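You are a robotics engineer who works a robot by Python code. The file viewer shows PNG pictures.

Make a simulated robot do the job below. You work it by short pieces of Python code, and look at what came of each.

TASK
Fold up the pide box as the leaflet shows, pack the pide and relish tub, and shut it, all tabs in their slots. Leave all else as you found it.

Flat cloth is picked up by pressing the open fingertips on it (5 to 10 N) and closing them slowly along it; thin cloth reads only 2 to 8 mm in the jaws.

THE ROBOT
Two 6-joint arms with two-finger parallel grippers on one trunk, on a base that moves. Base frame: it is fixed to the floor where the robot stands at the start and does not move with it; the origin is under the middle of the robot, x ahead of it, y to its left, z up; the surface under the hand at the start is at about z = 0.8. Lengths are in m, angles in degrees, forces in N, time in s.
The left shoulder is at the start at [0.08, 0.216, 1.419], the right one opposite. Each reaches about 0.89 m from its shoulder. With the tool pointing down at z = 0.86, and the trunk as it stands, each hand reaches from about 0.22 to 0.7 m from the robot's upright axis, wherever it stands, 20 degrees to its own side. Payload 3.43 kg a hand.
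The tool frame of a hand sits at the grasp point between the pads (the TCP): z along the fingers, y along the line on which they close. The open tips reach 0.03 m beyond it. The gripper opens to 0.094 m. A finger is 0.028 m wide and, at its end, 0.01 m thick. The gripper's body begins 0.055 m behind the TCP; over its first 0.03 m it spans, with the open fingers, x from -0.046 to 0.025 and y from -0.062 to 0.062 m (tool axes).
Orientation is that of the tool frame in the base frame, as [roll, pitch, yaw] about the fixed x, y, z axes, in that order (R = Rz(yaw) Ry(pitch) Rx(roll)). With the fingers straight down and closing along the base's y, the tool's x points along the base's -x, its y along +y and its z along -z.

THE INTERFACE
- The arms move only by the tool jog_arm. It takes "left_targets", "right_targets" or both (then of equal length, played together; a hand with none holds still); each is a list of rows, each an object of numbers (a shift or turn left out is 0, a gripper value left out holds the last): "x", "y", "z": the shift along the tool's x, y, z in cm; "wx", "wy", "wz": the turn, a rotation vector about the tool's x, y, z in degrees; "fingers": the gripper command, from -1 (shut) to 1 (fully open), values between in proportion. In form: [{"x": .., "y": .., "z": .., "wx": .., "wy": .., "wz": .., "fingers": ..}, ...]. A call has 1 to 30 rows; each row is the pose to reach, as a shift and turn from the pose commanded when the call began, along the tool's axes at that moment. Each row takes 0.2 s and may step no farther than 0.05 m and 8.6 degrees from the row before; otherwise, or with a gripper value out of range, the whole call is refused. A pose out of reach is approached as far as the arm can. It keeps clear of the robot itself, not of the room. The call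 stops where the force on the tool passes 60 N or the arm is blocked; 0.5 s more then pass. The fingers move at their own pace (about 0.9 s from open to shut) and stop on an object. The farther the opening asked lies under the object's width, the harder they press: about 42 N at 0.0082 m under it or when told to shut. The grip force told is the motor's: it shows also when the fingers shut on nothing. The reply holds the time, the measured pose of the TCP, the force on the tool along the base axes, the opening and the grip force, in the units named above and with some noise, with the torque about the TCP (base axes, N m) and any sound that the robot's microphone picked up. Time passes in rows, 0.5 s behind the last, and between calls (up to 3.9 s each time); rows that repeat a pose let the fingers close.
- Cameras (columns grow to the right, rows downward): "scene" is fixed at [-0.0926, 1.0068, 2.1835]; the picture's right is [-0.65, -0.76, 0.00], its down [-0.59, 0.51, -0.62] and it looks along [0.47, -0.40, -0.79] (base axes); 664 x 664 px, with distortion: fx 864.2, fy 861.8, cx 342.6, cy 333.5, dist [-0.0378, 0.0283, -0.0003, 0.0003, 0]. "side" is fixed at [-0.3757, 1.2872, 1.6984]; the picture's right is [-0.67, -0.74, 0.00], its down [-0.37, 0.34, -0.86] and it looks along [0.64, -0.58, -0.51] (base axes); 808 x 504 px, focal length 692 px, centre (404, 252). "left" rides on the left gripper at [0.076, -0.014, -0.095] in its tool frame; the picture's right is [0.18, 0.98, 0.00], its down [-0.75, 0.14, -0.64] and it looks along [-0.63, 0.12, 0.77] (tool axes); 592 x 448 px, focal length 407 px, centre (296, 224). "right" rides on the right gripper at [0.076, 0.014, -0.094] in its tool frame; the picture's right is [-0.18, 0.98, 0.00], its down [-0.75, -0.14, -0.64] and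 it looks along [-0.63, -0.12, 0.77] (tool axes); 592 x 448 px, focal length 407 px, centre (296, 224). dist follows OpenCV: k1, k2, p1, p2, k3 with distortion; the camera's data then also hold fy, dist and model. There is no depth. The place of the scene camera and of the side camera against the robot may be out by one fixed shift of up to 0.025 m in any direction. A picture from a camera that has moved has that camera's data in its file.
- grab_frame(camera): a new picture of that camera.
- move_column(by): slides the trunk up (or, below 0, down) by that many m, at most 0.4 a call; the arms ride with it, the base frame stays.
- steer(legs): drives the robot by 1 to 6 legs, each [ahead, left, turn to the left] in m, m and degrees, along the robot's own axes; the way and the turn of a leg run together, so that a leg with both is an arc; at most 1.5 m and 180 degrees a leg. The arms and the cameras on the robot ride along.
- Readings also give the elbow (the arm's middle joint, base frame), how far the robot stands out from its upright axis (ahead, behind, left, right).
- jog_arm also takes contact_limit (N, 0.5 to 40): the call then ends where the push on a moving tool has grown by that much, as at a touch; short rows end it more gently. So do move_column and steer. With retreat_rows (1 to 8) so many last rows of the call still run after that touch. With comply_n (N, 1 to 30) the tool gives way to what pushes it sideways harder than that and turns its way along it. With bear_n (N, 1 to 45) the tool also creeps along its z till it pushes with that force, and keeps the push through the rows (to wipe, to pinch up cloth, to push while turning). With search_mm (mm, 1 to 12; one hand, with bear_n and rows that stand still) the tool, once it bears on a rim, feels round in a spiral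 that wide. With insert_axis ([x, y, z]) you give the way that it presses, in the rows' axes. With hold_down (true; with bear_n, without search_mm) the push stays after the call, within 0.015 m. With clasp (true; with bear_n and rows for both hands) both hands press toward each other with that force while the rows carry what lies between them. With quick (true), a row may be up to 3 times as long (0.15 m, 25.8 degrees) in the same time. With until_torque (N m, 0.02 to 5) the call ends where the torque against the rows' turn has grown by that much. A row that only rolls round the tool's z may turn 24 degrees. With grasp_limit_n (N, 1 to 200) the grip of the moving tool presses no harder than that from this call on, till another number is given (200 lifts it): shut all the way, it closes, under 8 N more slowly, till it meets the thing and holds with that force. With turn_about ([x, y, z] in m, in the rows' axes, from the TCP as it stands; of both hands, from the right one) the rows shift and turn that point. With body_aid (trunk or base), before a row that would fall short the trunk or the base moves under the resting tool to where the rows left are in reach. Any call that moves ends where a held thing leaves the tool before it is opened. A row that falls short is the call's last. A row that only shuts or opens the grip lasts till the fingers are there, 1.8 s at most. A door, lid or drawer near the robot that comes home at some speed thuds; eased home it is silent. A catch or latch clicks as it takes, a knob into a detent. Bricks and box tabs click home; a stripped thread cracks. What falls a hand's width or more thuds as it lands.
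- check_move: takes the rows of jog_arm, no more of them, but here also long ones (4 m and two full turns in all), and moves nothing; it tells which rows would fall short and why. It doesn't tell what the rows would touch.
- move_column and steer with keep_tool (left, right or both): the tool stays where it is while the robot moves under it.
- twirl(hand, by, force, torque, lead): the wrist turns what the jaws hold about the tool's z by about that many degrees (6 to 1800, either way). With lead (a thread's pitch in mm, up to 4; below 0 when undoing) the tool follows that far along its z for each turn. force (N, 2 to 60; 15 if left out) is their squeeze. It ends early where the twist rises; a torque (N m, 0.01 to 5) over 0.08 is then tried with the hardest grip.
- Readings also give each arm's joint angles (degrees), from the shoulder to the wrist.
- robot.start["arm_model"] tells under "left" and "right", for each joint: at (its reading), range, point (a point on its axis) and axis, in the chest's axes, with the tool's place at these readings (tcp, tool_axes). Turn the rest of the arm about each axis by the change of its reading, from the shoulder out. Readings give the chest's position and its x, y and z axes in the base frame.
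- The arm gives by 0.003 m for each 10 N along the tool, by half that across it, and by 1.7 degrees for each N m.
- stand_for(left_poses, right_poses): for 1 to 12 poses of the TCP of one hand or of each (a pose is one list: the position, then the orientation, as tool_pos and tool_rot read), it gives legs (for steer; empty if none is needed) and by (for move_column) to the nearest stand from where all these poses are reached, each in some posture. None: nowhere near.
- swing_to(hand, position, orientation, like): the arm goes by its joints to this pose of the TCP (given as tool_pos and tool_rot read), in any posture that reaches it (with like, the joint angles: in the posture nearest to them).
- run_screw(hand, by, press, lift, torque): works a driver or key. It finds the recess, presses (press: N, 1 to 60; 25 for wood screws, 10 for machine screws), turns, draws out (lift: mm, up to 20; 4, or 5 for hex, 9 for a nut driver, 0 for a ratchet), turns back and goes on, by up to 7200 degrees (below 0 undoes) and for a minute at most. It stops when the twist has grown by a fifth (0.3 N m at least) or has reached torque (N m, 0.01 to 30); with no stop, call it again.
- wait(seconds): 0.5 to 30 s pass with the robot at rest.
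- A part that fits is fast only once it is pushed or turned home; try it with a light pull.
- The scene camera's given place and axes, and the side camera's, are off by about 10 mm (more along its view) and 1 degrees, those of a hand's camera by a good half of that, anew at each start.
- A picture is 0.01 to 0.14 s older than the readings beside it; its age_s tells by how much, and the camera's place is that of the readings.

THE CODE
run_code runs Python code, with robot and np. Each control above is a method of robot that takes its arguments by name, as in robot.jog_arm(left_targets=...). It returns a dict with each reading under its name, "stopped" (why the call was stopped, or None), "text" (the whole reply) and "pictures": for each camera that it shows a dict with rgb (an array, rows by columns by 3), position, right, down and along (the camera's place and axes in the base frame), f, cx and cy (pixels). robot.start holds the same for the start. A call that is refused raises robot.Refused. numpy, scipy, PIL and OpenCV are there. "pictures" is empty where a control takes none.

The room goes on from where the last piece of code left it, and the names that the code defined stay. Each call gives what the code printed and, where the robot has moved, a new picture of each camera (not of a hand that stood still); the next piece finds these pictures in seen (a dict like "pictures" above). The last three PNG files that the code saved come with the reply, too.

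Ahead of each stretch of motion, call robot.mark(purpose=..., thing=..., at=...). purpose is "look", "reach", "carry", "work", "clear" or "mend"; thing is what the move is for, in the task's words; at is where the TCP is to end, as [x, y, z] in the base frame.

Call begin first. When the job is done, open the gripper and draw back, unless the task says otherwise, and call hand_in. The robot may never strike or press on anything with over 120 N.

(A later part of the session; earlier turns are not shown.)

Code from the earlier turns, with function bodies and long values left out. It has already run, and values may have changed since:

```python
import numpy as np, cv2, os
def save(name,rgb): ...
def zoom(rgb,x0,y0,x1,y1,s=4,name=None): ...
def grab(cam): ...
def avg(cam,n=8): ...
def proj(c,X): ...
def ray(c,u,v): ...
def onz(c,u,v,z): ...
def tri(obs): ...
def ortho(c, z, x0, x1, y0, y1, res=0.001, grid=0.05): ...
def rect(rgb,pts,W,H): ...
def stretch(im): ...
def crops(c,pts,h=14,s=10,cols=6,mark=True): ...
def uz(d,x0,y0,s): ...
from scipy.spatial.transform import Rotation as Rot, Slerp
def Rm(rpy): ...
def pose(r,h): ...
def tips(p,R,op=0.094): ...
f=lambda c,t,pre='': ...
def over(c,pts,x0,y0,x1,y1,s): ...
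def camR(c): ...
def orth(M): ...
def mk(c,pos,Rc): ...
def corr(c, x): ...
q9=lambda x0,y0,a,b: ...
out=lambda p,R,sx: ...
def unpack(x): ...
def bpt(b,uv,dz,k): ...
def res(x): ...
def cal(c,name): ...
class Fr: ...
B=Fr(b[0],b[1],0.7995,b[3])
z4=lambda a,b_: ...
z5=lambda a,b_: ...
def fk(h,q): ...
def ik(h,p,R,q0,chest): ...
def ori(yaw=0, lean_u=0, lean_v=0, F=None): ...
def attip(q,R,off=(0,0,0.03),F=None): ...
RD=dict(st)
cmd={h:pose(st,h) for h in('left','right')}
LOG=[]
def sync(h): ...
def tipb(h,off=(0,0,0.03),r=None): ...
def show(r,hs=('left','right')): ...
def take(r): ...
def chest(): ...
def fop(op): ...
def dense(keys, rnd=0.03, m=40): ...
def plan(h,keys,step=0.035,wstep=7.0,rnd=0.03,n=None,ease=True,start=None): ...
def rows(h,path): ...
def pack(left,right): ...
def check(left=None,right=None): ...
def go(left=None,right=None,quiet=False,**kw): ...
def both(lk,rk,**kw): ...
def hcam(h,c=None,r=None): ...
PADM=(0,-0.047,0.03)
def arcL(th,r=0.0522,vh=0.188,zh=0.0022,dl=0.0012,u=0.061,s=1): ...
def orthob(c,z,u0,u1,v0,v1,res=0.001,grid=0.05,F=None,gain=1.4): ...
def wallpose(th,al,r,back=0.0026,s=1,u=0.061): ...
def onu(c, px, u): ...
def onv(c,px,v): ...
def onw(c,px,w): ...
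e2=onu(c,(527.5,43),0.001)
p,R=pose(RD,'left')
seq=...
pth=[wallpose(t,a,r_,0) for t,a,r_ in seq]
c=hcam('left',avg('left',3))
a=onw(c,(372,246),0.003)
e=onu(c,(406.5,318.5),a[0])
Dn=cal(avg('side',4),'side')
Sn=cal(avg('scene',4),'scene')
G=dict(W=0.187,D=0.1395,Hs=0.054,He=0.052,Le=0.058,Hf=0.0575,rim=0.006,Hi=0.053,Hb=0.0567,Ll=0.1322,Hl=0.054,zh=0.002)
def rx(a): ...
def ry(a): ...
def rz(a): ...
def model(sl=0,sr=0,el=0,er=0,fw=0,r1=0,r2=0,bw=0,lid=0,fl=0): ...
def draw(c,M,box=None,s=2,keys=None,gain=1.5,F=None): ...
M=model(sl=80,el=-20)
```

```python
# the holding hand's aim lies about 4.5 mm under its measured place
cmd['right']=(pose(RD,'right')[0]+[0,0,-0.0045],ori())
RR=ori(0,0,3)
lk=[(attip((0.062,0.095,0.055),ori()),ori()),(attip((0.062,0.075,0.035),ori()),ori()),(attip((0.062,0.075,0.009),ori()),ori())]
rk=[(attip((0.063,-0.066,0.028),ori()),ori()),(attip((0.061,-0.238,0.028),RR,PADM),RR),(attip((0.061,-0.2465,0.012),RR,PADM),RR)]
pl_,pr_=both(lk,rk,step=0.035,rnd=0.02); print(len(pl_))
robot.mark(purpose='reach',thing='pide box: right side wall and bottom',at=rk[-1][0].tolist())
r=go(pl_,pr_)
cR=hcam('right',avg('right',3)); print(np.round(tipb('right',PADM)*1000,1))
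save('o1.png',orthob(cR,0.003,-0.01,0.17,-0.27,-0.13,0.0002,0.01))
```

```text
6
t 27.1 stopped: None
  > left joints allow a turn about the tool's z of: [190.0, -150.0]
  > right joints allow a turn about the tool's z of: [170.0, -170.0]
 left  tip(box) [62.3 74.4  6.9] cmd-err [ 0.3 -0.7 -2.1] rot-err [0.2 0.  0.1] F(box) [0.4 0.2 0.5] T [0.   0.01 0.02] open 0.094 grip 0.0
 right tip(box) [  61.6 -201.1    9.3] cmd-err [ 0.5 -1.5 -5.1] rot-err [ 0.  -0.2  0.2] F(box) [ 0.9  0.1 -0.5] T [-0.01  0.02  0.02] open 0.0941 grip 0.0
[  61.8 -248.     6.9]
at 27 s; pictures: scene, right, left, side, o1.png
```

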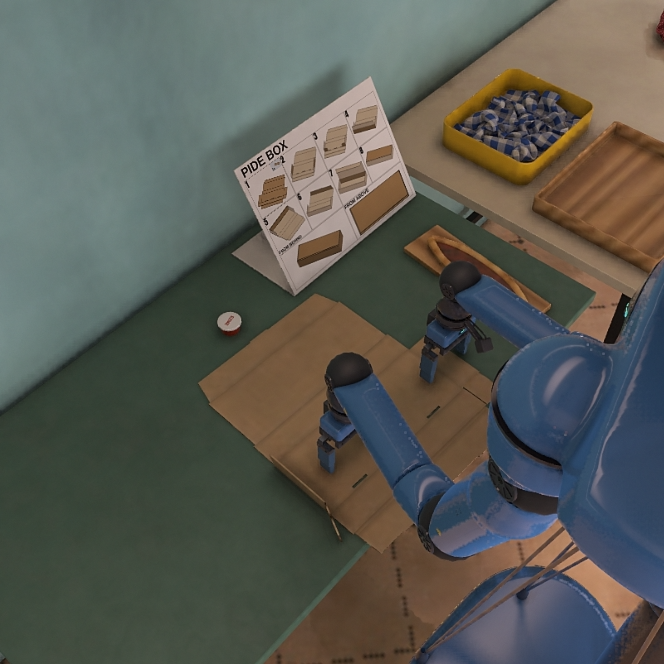

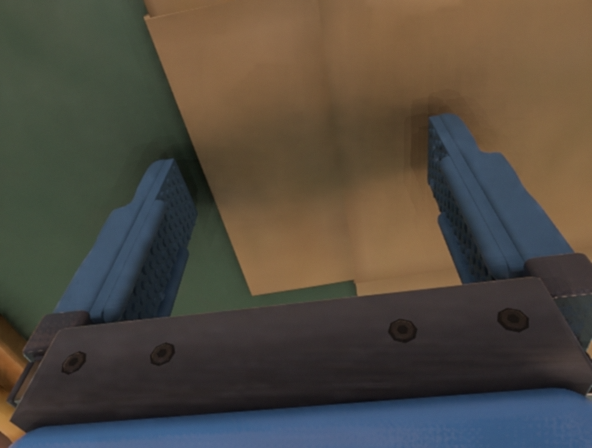

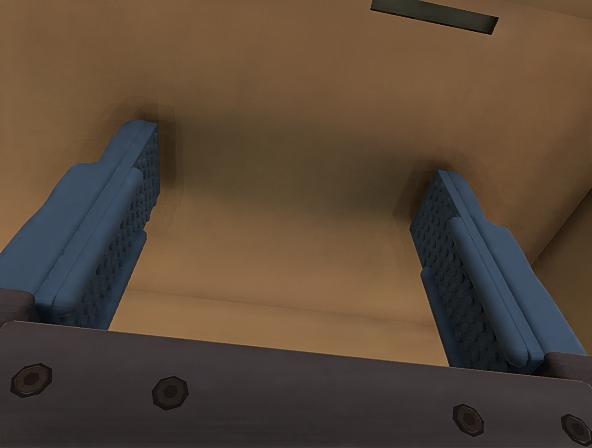

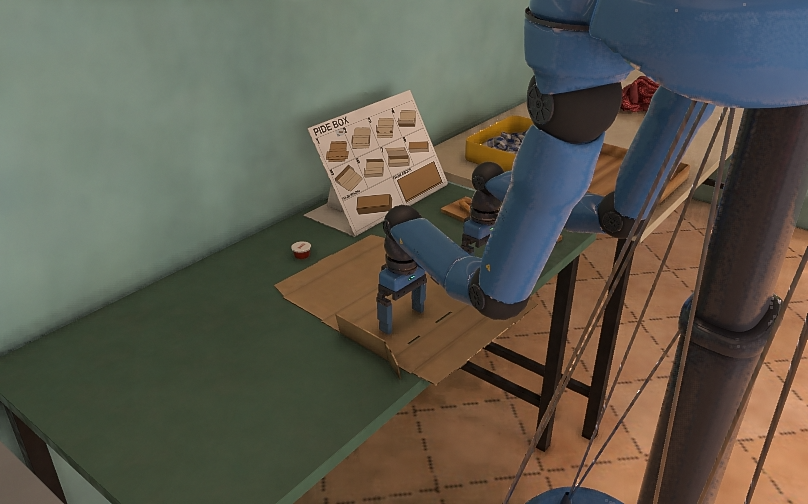

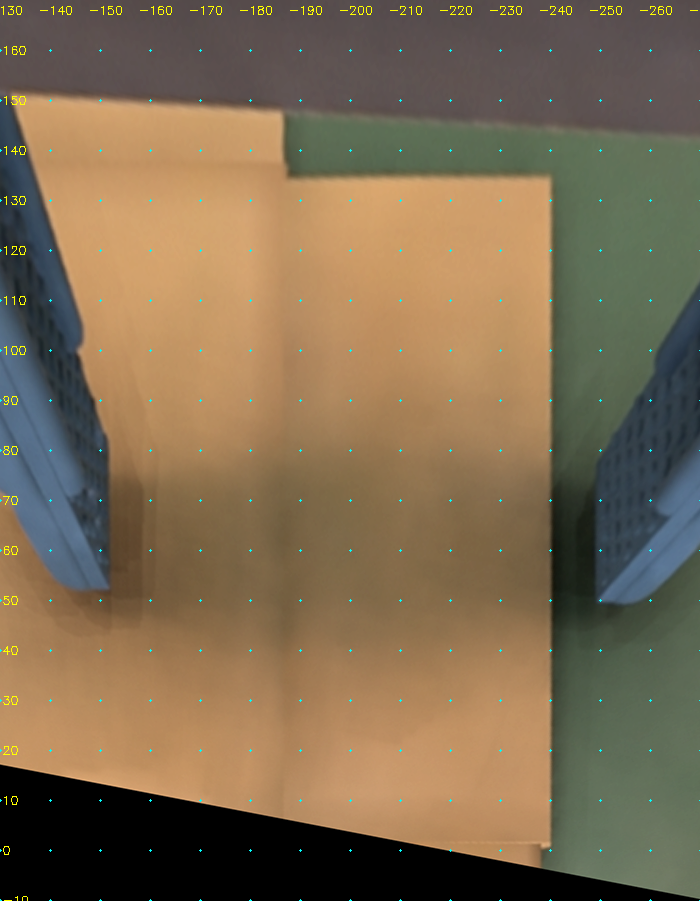

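```python
sync('left'); sync('right')
robot.mark(purpose='work',thing='pide box bottom (hold it down)',at=attip((0.062,0.0745,0.003),ori()).tolist())
R_=ori(); pth=plan('left',[(attip((0.062,0.0745,0.005),R_),R_)],step=0.006,ease=False); pth+=[pth[-1]]*3
r=go(left=pth,bear_n=20,hold_down=True)
RR=ori(0,0,3)
robot.mark(purpose='reach',thing='right side wall edge',at=attip((0.061,-0.2365,0.0010),RR,PADM).tolist())
pth=[(attip(q,RR,PADM),RR,None) for q in[(0.061,-0.2455,0.003),(0.061,-0.2435,0.0010),(0.061,-0.2405,0.0008),(0.061,-0.2380,0.0008),(0.061,-0.2365,0.0008)]]
r=go(right=pth); print(np.round(tipb('right',PADM)*1000,1))
save('z0.png',np.clip(zoom(grab('right')['rgb'],110,120,230,250,5)*2.,0,255).astype(np.uint8))
```

```text
t 28.1 stopped: None
  > left_mean force: [-1.8, 0.66, 18.2]
  > left_still pressing with: 20
  > right_mean force: [0.07, -0.1, -0.09]
  > left joints allow a turn about the tool's z of: [190.0, -150.0]
 left  tip(box) [63.2 74.6  3.7] cmd-err [ 1.2  0.1 -1.3] rot-err [-0.  -0.1 -0.1] F(box) [-1.8  2.2 20.4] T [-0.05  0.18 -0.07] open 0.0938 grip 0.0
 right tip(box) [  60.4 -201.3   10.4] cmd-err [-1.2 -0.2  1.1] rot-err [ 0.  -0.1  0. ] F(box) [ 0.3 -0.3 -0.1] T [-0.01 -0.01 -0.02] open 0.0941 grip 0.1
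t 30.2 stopped: None
  > left_still pressing with: 20
  > right joints allow a turn about the tool's z of: [170.0, -170.0]
 left  tip(box) [63.2 74.6  3.7] cmd-err [0. 0. 0.] rot-err [0. 0. 0.] F(box) [-2.5  1.8 20.8] T [-0.04  0.2  -0.02] open 0.0938 grip 0.0
 right tip(box) [  60.6 -187.6    5. ] cmd-err [-0.5  2.1  1.8] rot-err [-0.1 -0.2  0.2] F(box) [-0.7  0.2  0.7] T [-0.08  0.01 -0.05] open 0.0941 grip 0.0
[  60.8 -234.5    2.7]
at 30 s; pictures: scene, right, left, side, z0.png
```

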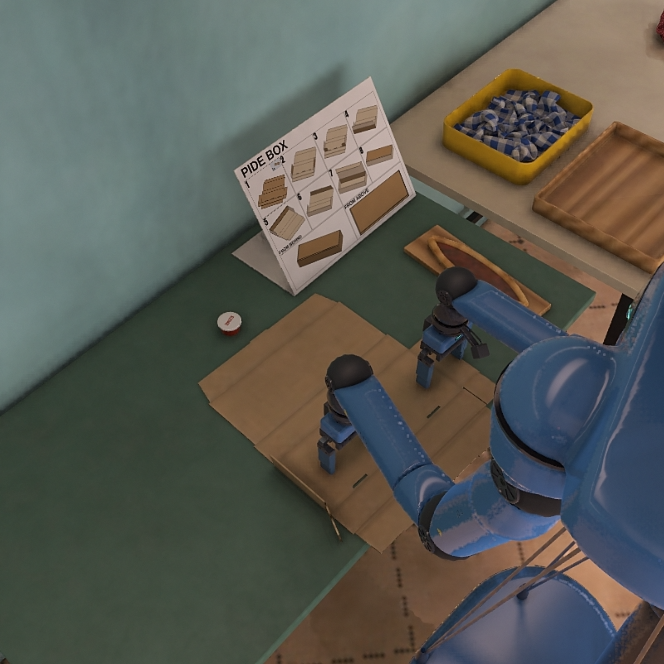

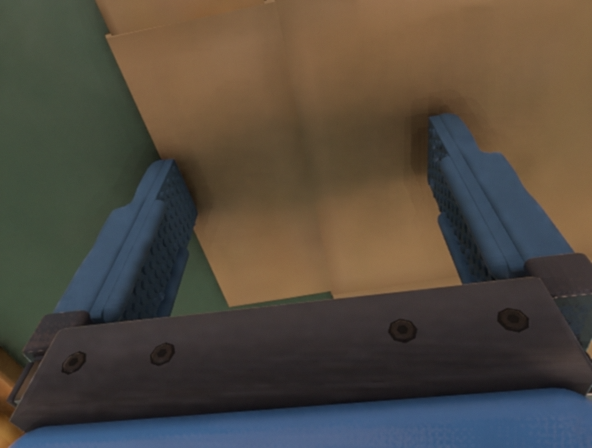

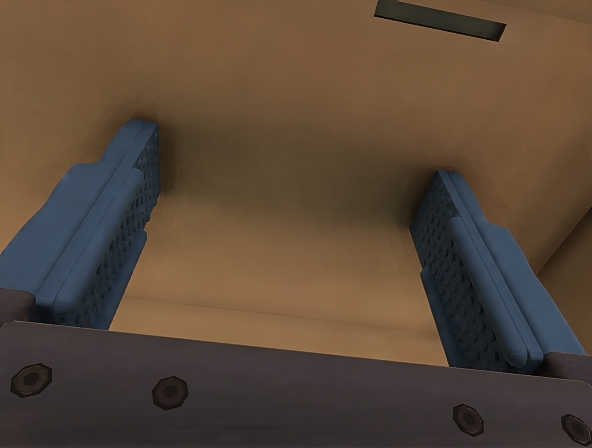

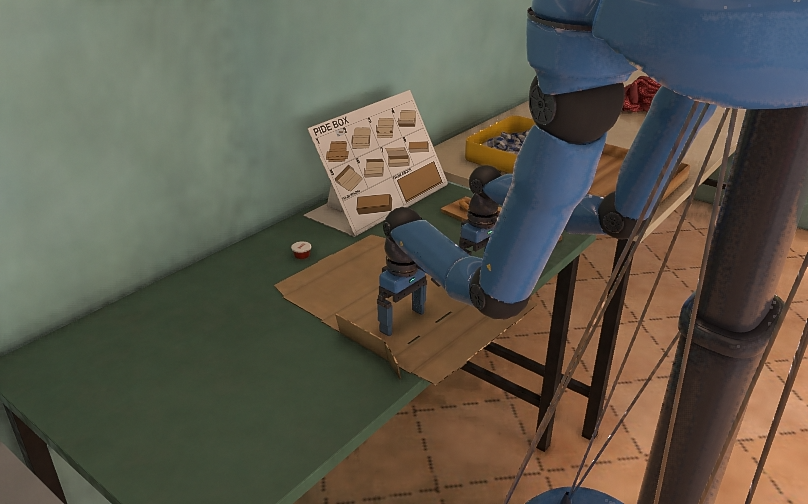

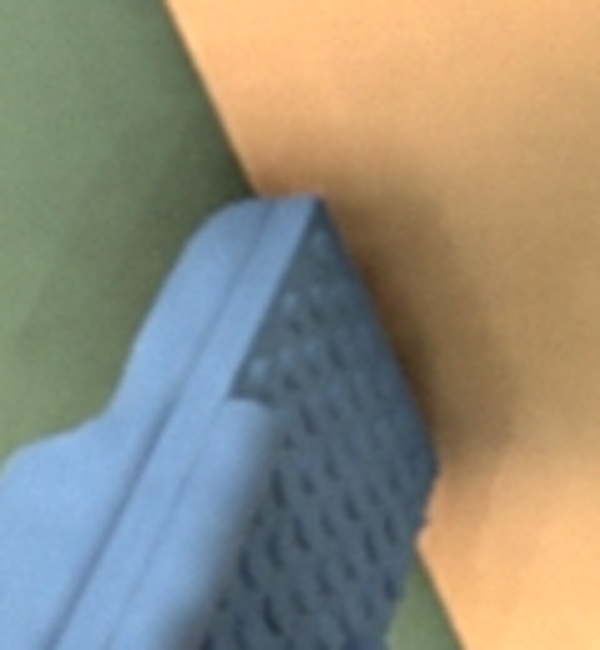

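```python
cmd['right']=(cmd['right'][0]+B.R@np.array([-0.0005,0.0018,0.0018]),cmd['right'][1])
robot.mark(purpose='mend',thing='right side wall edge',at=attip((0.061,-0.2430,0.0002),RR,PADM).tolist())
pth=[(attip(q,RR,PADM),RR,None) for q in[(0.061,-0.2400,0.0035),(0.061,-0.2435,0.0030),(0.061,-0.2435,0.0002)]]
r=go(right=pth); print(np.round(tipb('right',PADM)*1000,1))
save('z0.png',np.clip(zoom(grab('right')['rgb'],110,120,230,250,5)*2.,0,255).astype(np.uint8))
```

```text
t 31.1 stopped: None
  > left_still pressing with: 20
  > right joints allow a turn about the tool's z of: [170.0, -170.0]
 left  tip(box) [63.2 74.6  3.7] cmd-err [0. 0. 0.] rot-err [0. 0. 0.] F(box) [-2.8  0.2 19.7] T [ 0.03  0.2  -0.03] open 0.0938 grip 0.1
 right tip(box) [  62.4 -196.5    4. ] cmd-err [1.2 0.1 1.4] rot-err [ 0.  -0.3  0.2] F(box) [-0.1  0.9  1.8] T [-0.04 -0.05  0.  ] open 0.094 grip 0.2
[  62.5 -243.4    1.6]
at 31 s; pictures: scene, right, side, z0.png
```

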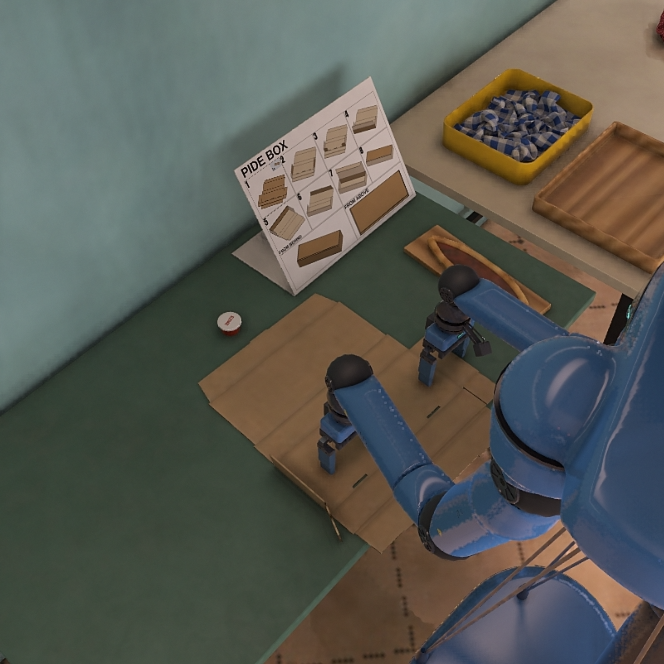

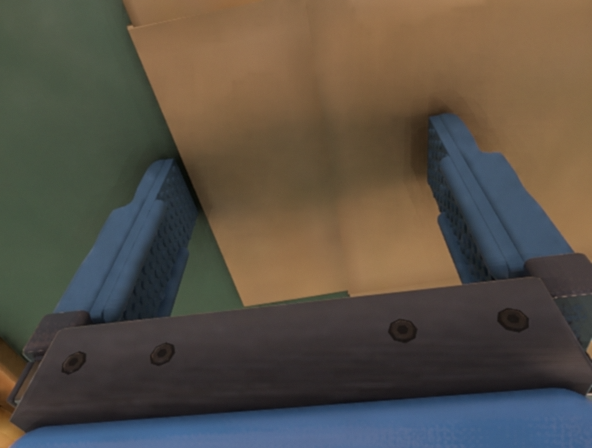

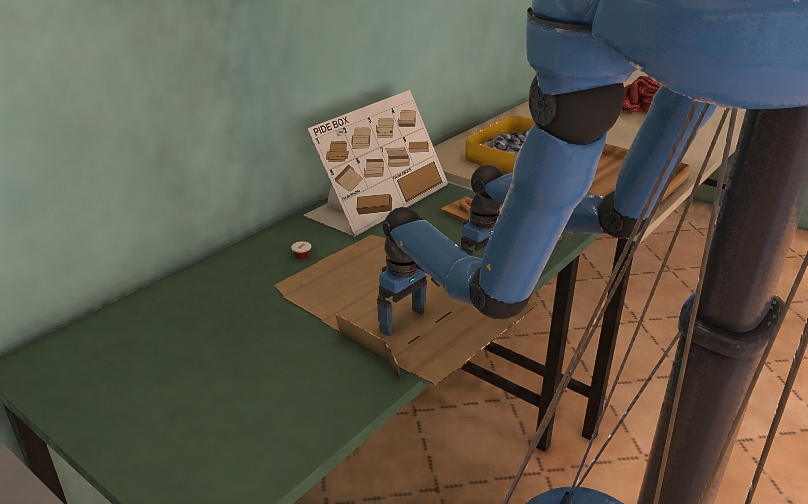

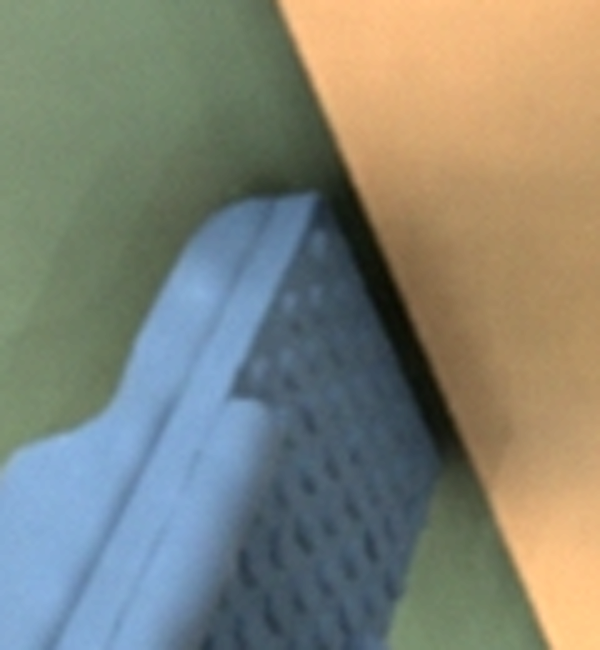

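```python
def wp(th,al,r,back=0.0,s=-1,u=0.061,vh=0.1872):
    R=ori(0,0,-s*al); return (attip(arcL(th,r,vh=vh,u=u,s=s),R,(0,s*0.047,0.03-back)),R,None)
def Fb(h): return np.array(RD[h+'_wrist_force'])@B.R
robot.mark(purpose='work',thing='right side wall (fold up)',at=wp(18,14,0.049)[0].tolist())
pth=[(attip(q,RR,PADM),RR,None) for q in[(0.061,-0.2405,0.0002),(0.061,-0.2380,0.0002),(0.061,-0.2362,0.0004)]]
r=go(right=pth); print(np.round(tipb('right',PADM)*1000,1))
if Fb('right')[1]<-5:
    pth=[wp(t,a,0.0490) for t,a in((1,3.5),(3,5.5),(6,8),(10,11),(15,14),(21,17))]
    r=go(right=pth); print(np.round(tipb('right',PADM)*1000,1))
save('z0.png',np.clip(zoom(grab('right')['rgb'],110,120,230,250,5)*2.,0,255).astype(np.uint8))
```

```text
t 32.0 stopped: None
  > left_still pressing with: 20
  > right joints allow a turn about the tool's z of: [170.0, -170.0]
 left  tip(box) [63.2 74.6  3.7] cmd-err [0. 0. 0.] rot-err [0. 0. 0.] F(box) [-3.1  4.4 20.5] T [-0.06  0.21  0.  ] open 0.0938 grip 0.1
 right tip(box) [  60.9 -193.     4.1] cmd-err [-0.2 -3.5  1.3] rot-err [-0.5 -0.2  0.1] F(box) [ 1.3 -9.3  1.1] T [-0.25 -0.01  0.06] open 0.0941 grip 0.1
[  61.  -240.     2.1]
t 33.8 stopped: None
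  > left_still pressing with: 20
  > right joints allow a turn about the tool's z of: [170.0, -160.0]
 left  tip(box) [63.2 74.7  3.7] cmd-err [0.  0.1 0. ] rot-err [0. 0. 0.] F(box) [-1.7  2.  19.7] T [-0.09  0.18 -0.06] open 0.0938 grip 0.0
 right tip(box) [  59.6 -188.2   34.1] cmd-err [-1.4  0.3  1.7] rot-err [-0.1 -0.   0.1] F(box) [ 0.3  0.8 -0.2] T [-0.04 -0.01  0.03] open 0.0941 grip 0.1
[  59.7 -233.2   20.4]
at 34 s; pictures: scene, right, side, z0.png
```

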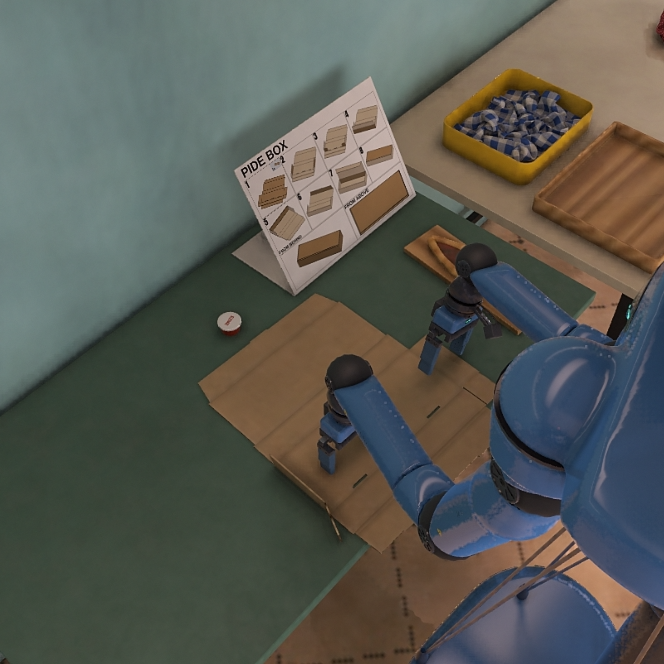

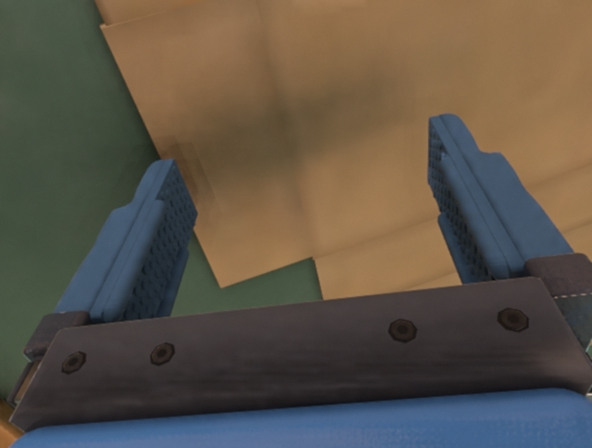

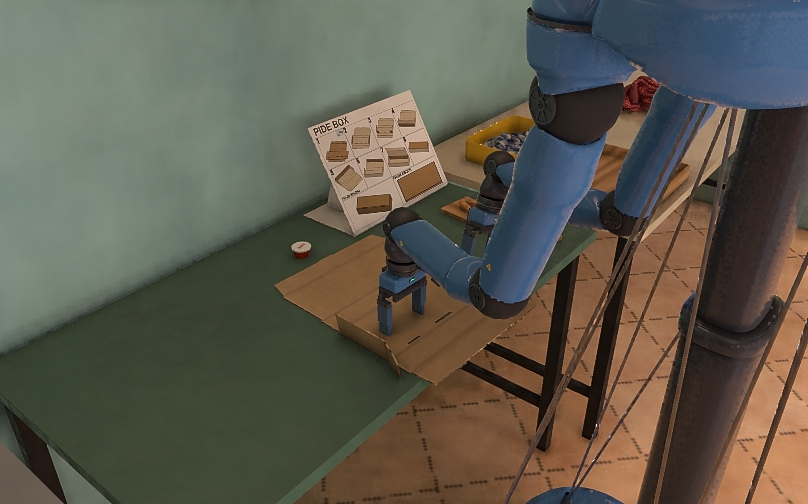

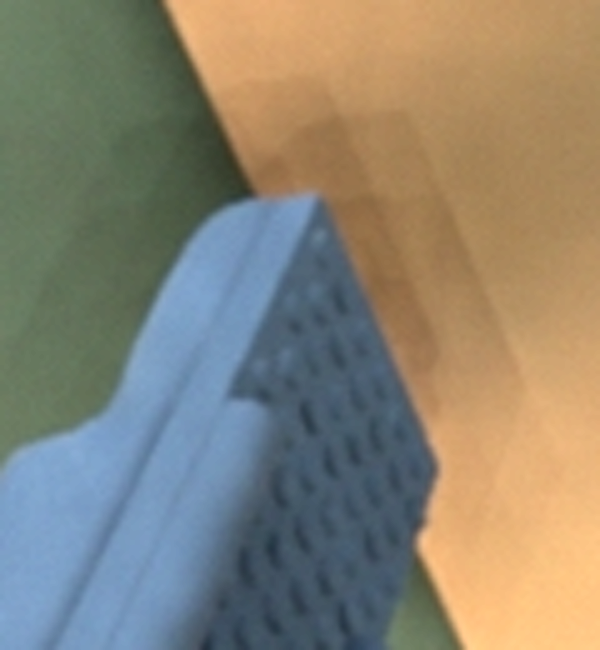

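```python
c=hcam('right',avg('right',3))
save('z0.png',crops(c,{'crease':(312,258),'top':(220,287),'front':(101,25)},20,10,3))
a=onw(c,(312,257.5),0.0033); e=onu(c,(220,287.5),a[0]); print(a,e,np.degrees(np.arctan2(e[2]-a[2],-(e[1]-a[1]))),np.linalg.norm(e-a))
save('o1.png',orthob(c,0.0033,-0.01,0.17,-0.27,-0.13,0.0002,0.01))
```

```text
[ 0.13572557 -0.18702565  0.0033    ] [ 0.13572557 -0.24026996  0.00208711] -1.3049573298729091 0.05325811713994434
at 34 s; pictures: z0.png, o1.png
```

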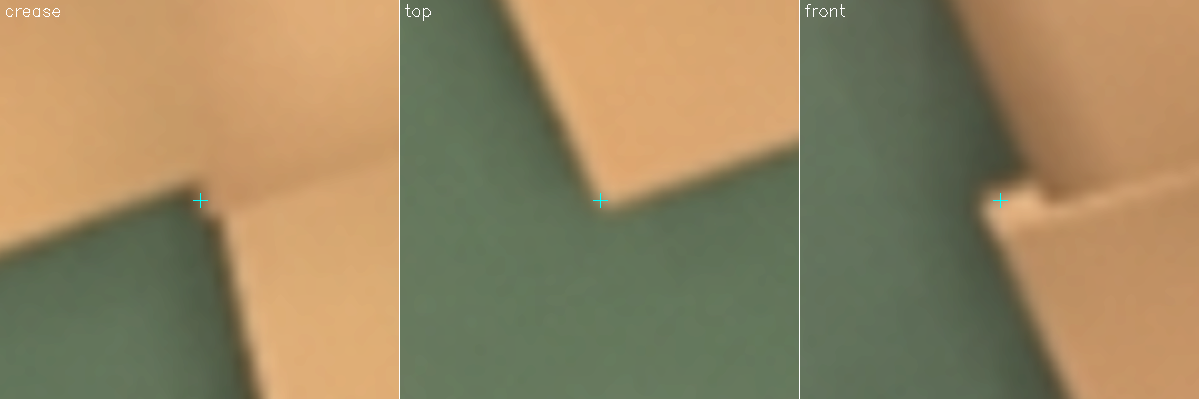

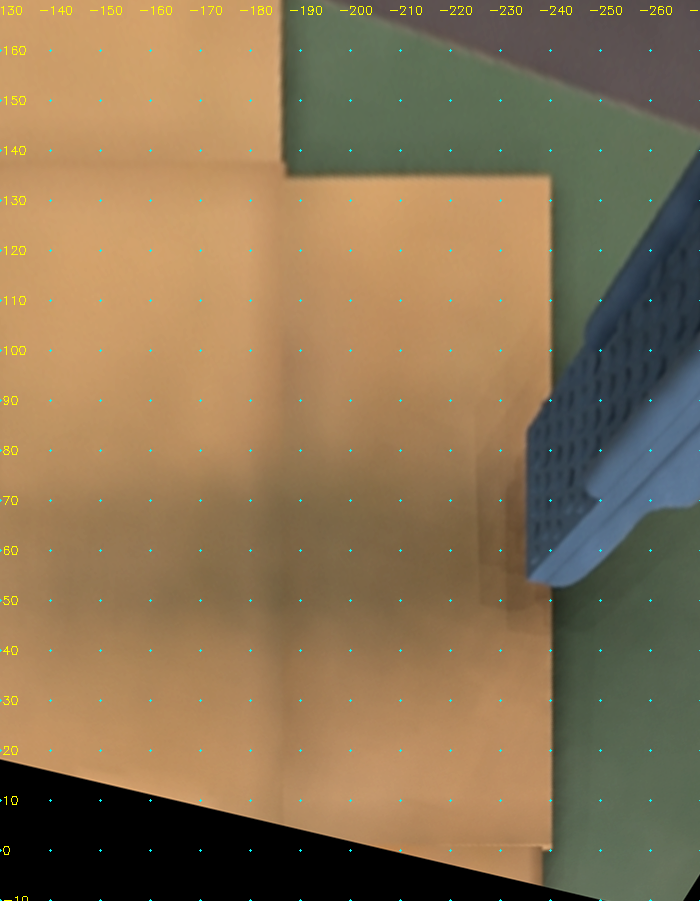

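```python
RR=ori(0,0,2.1)
robot.mark(purpose='mend',thing='right side wall (take its edge again)',at=attip((0.061,-0.2380,-0.0008),RR,PADM).tolist())
pth=plan('right',[(attip((0.061,-0.2440,0.010),ori(0,0,7),PADM),ori(0,0,7)),(attip((0.061,-0.2430,0.002),RR,PADM),RR)],step=0.008,rnd=0.004)
pth+=[(attip(q,RR,PADM),RR,None) for q in[(0.061,-0.2420,-0.0008),(0.061,-0.2392,-0.0010),(0.061,-0.2378,-0.0010)]]
r=go(right=pth); print(np.round(tipb('right',PADM)*1000,1))
save('z0.png',np.clip(zoom(grab('right')['rgb'],110,120,230,250,5)*2.,0,255).astype(np.uint8))
```

```text
t 35.6 stopped: None
  > left_still pressing with: 20
  > right joints allow a turn about the tool's z of: [170.0, -170.0]
 left  tip(box) [63.2 74.7  3.7] cmd-err [0.  0.1 0. ] rot-err [0. 0. 0.] F(box) [-2.   2.9 20.1] T [-0.1   0.2  -0.02] open 0.0938 grip 0.1
 right tip(box) [  60.7 -193.7    1.5] cmd-err [-0.4 -2.7  0.8] rot-err [-0.4 -0.3  0. ] F(box) [ 0.1 -6.2  2.3] T [-0.42  0.05  0.04] open 0.0941 grip 0.1
[ 6.070e+01 -2.407e+02  1.000e-01]
at 36 s; pictures: scene, right, side, z0.png
```

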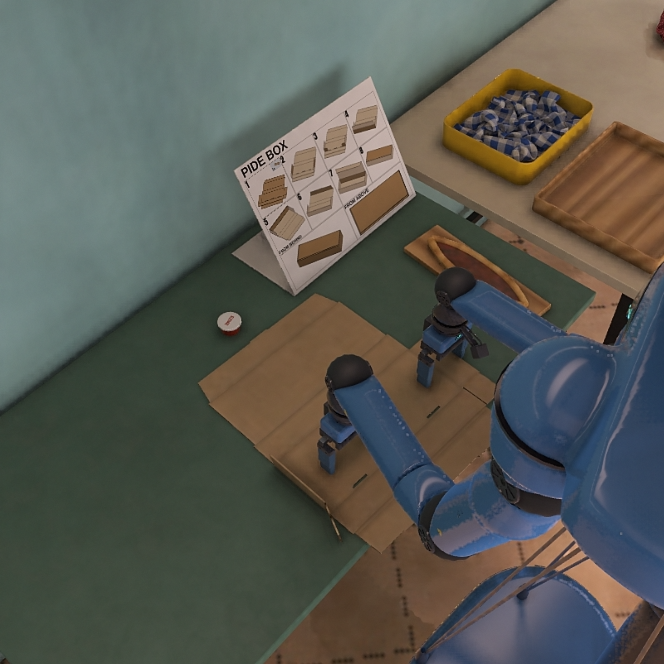

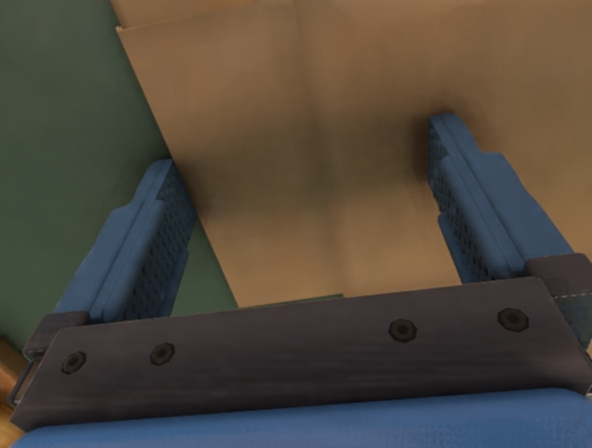

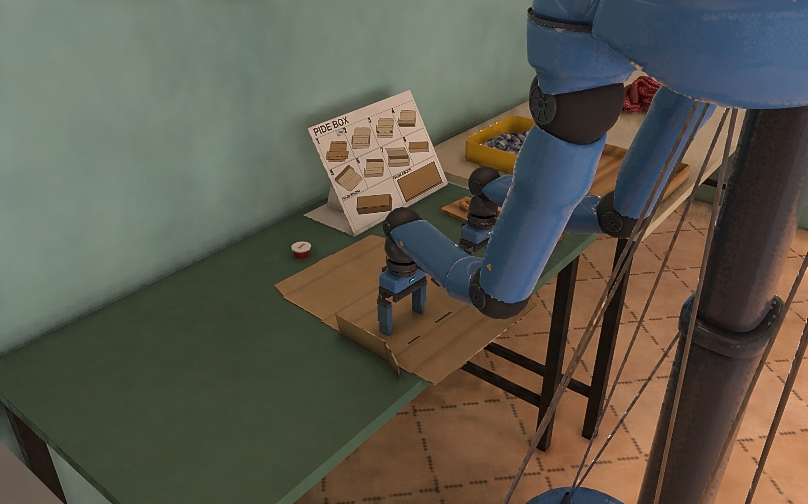

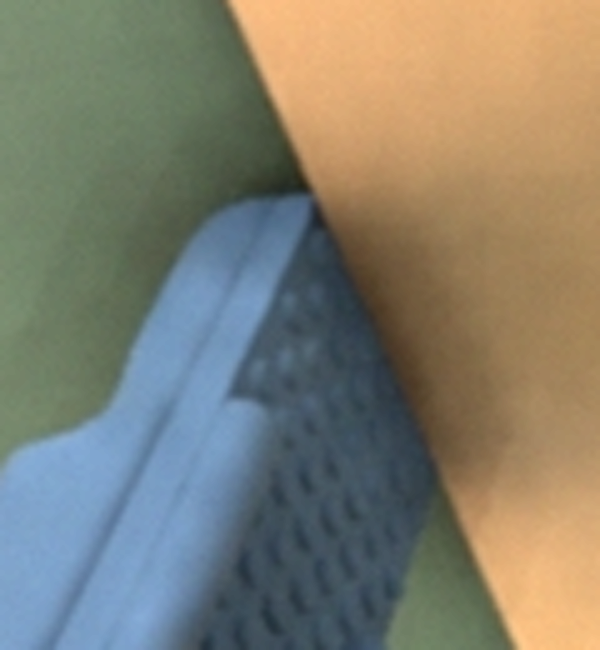

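```python
robot.mark(purpose='work',thing='right side wall (fold up)',at=wp(11,4,0.0503)[0].tolist())
pth=[wp(t,a,0.0503) for t,a in((0,2.1),(2.5,2.1),(6.5,2.5),(11,4))]
r=go(right=pth); print(np.round(tipb('right',PADM)*1000,1))
c=hcam('right',avg('right',3))
save('z0.png',np.clip(zoom(c['rgb'],110,120,230,250,5)*2.,0,255).astype(np.uint8))
```

```text
t 36.9 stopped: None
  > left_still pressing with: 20
  > right joints allow a turn about the tool's z of: [170.0, -170.0]
 left  tip(box) [63.2 74.7  3.7] cmd-err [0.  0.1 0. ] rot-err [0. 0. 0.] F(box) [-2.5  0.9 20. ] T [-0.    0.17 -0.01] open 0.0938 grip 0.1
 right tip(box) [  60.8 -192.3   14.6] cmd-err [-0.2 -2.2  0.7] rot-err [-0.2  0.1  0.2] F(box) [ 0.   0.2 -0.2] T [-0.01  0.    0.02] open 0.0941 grip 0.1
[  60.9 -239.2   11.5]
at 37 s; pictures: scene, right, side, z0.png
```

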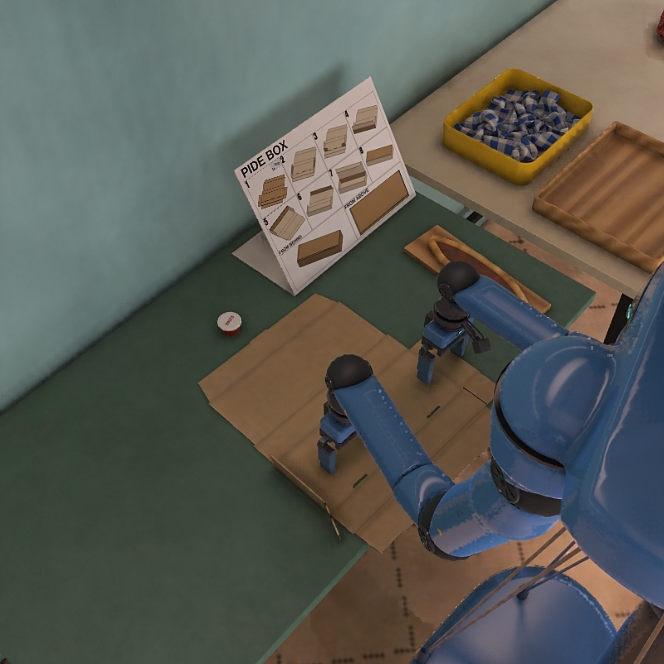

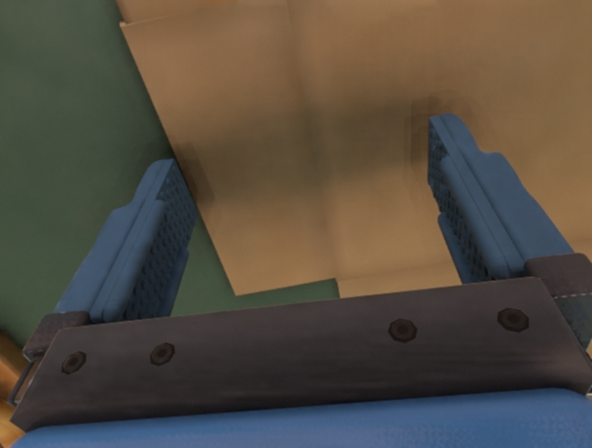

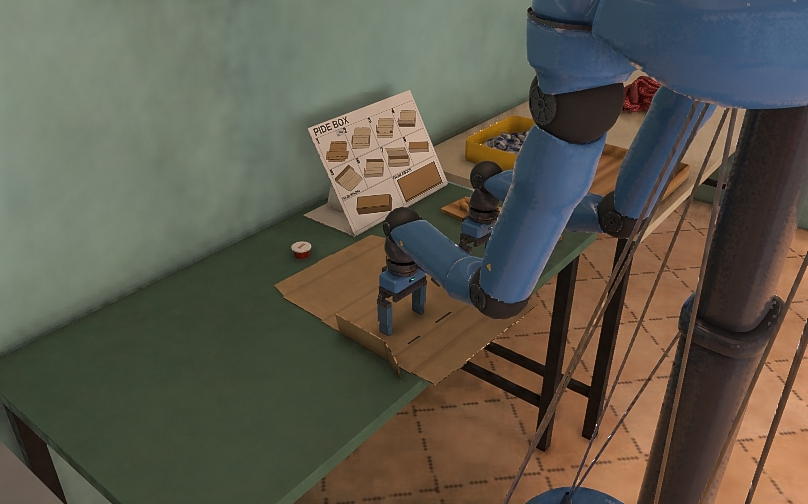

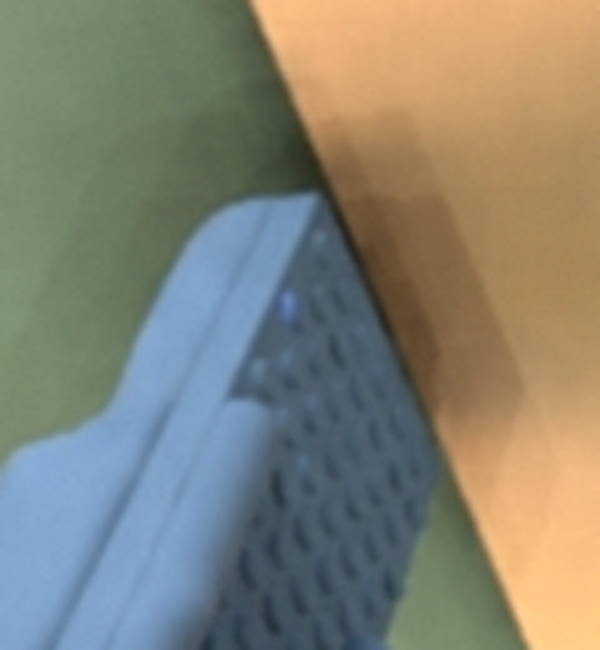

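```python
def corner_fit(c,p0,p1,n=25,half=4):
    # sub-pixel line along a cardboard/table edge between two pixels
    g=c['rgb'].astype(np.float32); g=g[...,0]-g[...,1]; p0=np.array(p0,float); p1=np.array(p1,float); d=(p1-p0)/np.linalg.norm(p1-p0); nn=np.array([-d[1],d[0]]); pts=[]
    s=np.arange(-half,half+.01,.25)
    for t in np.linspace(.12,.88,n):
        q=p0+(p1-p0)*t; xy=q+s[:,None]*nn; v=cv2.remap(g,xy[None,:,0].astype(np.float32),xy[None,:,1].astype(np.float32),cv2.INTER_LINEAR)[0]
        w=np.abs(np.gradient(v))**2; pts.append(q+nn*(w*s).sum()/w.sum())
    pts=np.array(pts); m=pts.mean(0); dd=np.linalg.svd(pts-m)[2][0]; return m+dd*((p0-m)@dd),m+dd*((p1-m)@dd)
q0,q1=corner_fit(c,(335,278),(235,295)); a=onw(c,q0,0.0033); e=onu(c,q1,a[0]); print(a,e,np.degrees(np.arctan2(e[2]-a[2],-(e[1]-a[1]))))
q0,q1=corner_fit(cR,(354,280),(251,295)); a=onw(cR,q0,0.0033); e=onu(cR,q1,a[0]); print('flat ref',a,e,np.degrees(np.arctan2(e[2]-a[2],-(e[1]-a[1]))))
for l in LOG[-8:]: print(l['time'],np.round(tipb('right',PADM,l)*1000,1),l['right_joint angles'],l['chest position'],l['chest axes'][2])
```

```text
[ 0.13543876 -0.18729619  0.0033    ] [ 0.13543876 -0.24051337  0.00439774] 1.1817080663592507
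flat ref [ 0.1344635  -0.18697453  0.0033    ] [ 0.1344635  -0.24025003  0.00350218] 0.21743529690743646
27.1 [  61.8 -248.     6.9] [-0.6, 7.5, 0.0, 85.6, 3.0, -92.9, 0.4] [0.0537, 0.3391, 1.4172] [0.0003, 0.0, 1.0]
28.1 [  60.6 -248.2    8. ] [-0.6, 7.5, 0.0, 85.5, 3.0, -92.7, 0.4] [0.0504, 0.3386, 1.4184] [-0.0017, -0.0003, 1.0]
30.2 [  60.8 -234.5    2.7] [-2.5, 7.6, 0.0, 84.7, 2.9, -91.9, 2.3] [0.0501, 0.3385, 1.4183] [-0.002, -0.0003, 1.0]
31.1 [  62.5 -243.4    1.6] [-1.2, 7.7, 0.0, 84.0, 3.0, -91.4, 0.9] [0.0502, 0.3386, 1.4183] [-0.0019, -0.0003, 1.0]
32.0 [  61.  -240.     2.1] [-2.1, 7.8, 0.0, 84.0, 2.5, -91.6, 1.9] [0.0505, 0.3368, 1.4189] [-0.0016, -0.0011, 1.0]
33.8 [  59.7 -233.2   20.4] [5.4, 7.9, 0.0, 87.5, 16.9, -96.8, -3.7] [0.0506, 0.3389, 1.4179] [-0.0018, -0.0004, 1.0]
35.6 [ 6.070e+01 -2.407e+02  1.000e-01] [-2.5, 8.0, 0.0, 83.5, 1.7, -91.3, 2.5] [0.0504, 0.3385, 1.4179] [-0.002, -0.0005, 1.0]
36.9 [  60.9 -239.2   11.5] [-1.5, 7.8, 0.0, 85.7, 3.9, -93.7, 1.6] [0.0506, 0.3387, 1.4179] [-0.0018, -0.0004, 1.0]
at 37 s; pictures: none, as the robot has not moved
```

```python
cmd['right']=(cmd['right'][0]+B.R@np.array([0,-0.0020,0.0007]),cmd['right'][1])
RR=ori(0,0,3)
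robot.mark(purpose='mend',thing='right side wall (take its edge again)',at=attip((0.061,-0.2365,-0.0005),RR,PADM).tolist())
pth=[(attip(q,RR,PADM),RR,None) for q in[(0.061,-0.2430,0.0085),(0.061,-0.2435,0.0025),(0.061,-0.2425,-0.0005),(0.061,-0.2392,-0.0007),(0.061,-0.2362,-0.0007)]]
r=go(right=pth); print(np.round(tipb('right',PADM)*1000,1))
save('z0.png',np.clip(zoom(grab('right')['rgb'],110,120,230,250,5)*2.,0,255).astype(np.uint8))
```

```text
t 38.0 stopped: None
  > left_still pressing with: 20
  > right joints allow a turn about the tool's z of: [170.0, -170.0]
 left  tip(box) [63.2 74.7  3.7] cmd-err [0.  0.1 0. ] rot-err [0. 0. 0.] F(box) [-2.3  7.9 20.8] T [-0.16  0.16 -0.07] open 0.0938 grip 0.0
 right tip(box) [  60.5 -192.9    3.2] cmd-err [-0.5 -3.2  1.5] rot-err [-0.8  0.  -0.2] F(box) [ -0.1 -15.    2.6] T [-0.64 -0.03  0.04] open 0.0942 grip 0.2
[  60.4 -239.8    1.4]
at 38 s; pictures: scene, right, side, z0.png
```

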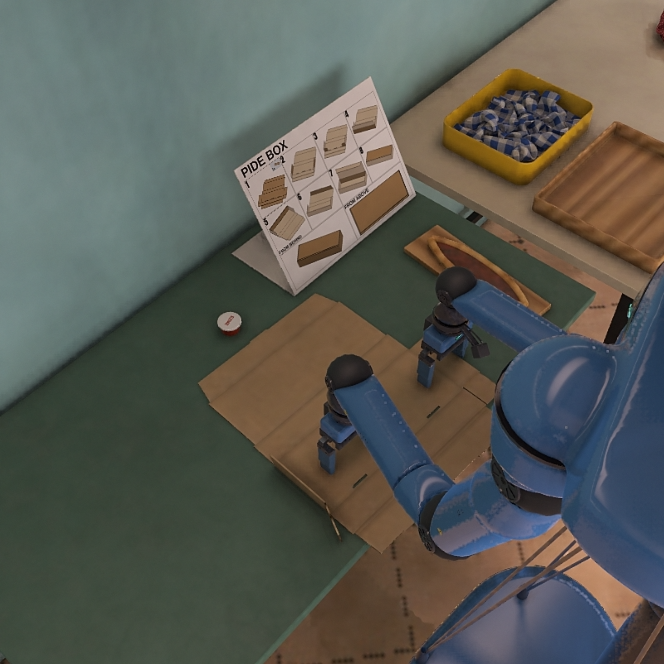

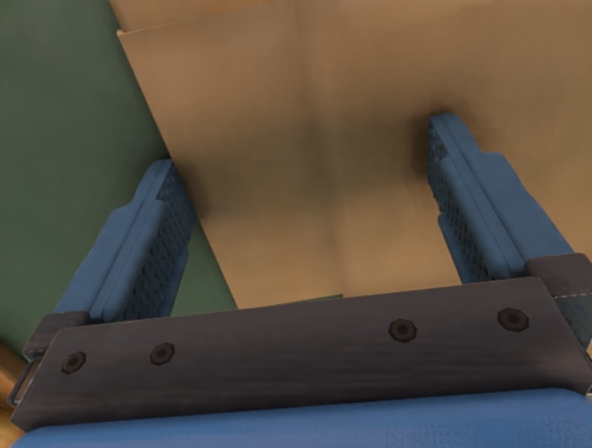

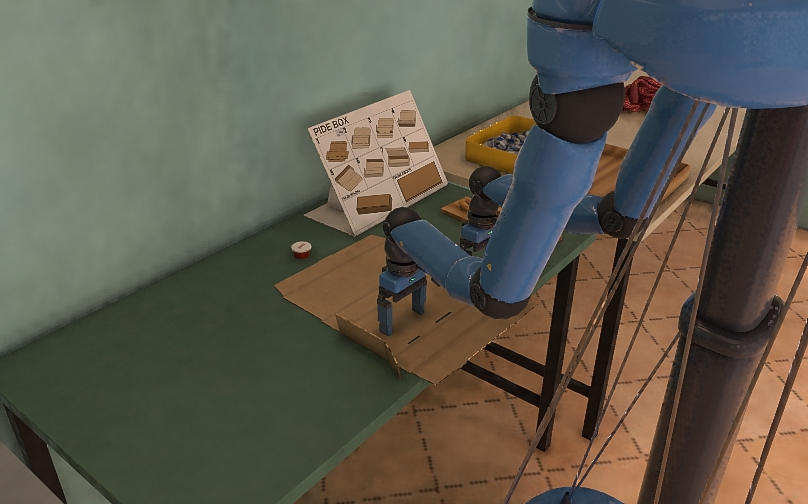

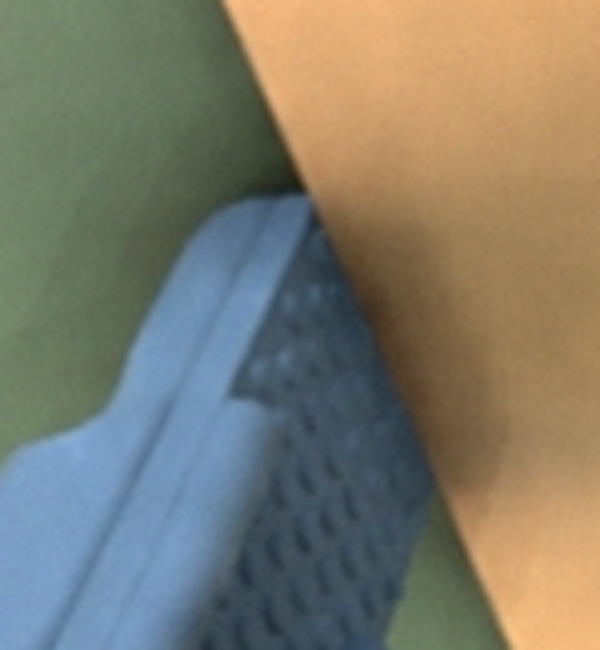

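```python
robot.mark(purpose='work',thing='right side wall (fold up)',at=wp(17,11,0.0499,0.001)[0].tolist())
pth=[wp(t,a,r_,bk) for t,a,r_,bk in((0,3,0.0494,0),(3,3,0.0497,0.0003),(7,5,0.0499,0.0007),(12,8,0.0499,0.001),(17,11,0.0499,0.001))]
r=go(right=pth); print(np.round(tipb('right',PADM)*1000,1))
c=hcam('right',avg('right',3))
save('z0.png',np.clip(zoom(c['rgb'],110,120,230,250,5)*2.,0,255).astype(np.uint8))
```

```text
t 39.3 stopped: None
  > left_still pressing with: 20
  > right joints allow a turn about the tool's z of: [170.0, -170.0]
 left  tip(box) [63.2 74.7  4.3] cmd-err [-0.1  0.1  0.6] rot-err [-0.  -0.1  0.1] F(box) [-0.7  6.9 21. ] T [-0.12  0.19 -0.07] open 0.0937 grip 0.0
 right tip(box) [  61.3 -191.7   23.3] cmd-err [ 0.2 -2.2 -0.3] rot-err [-0.9 -0.1 -0.2] F(box) [ -1.1 -12.2   0. ] T [-0.48  0.03 -0.01] open 0.0941 grip 0.6
[  61.2 -237.9   15. ]
at 39 s; pictures: scene, right, side, z0.png
```

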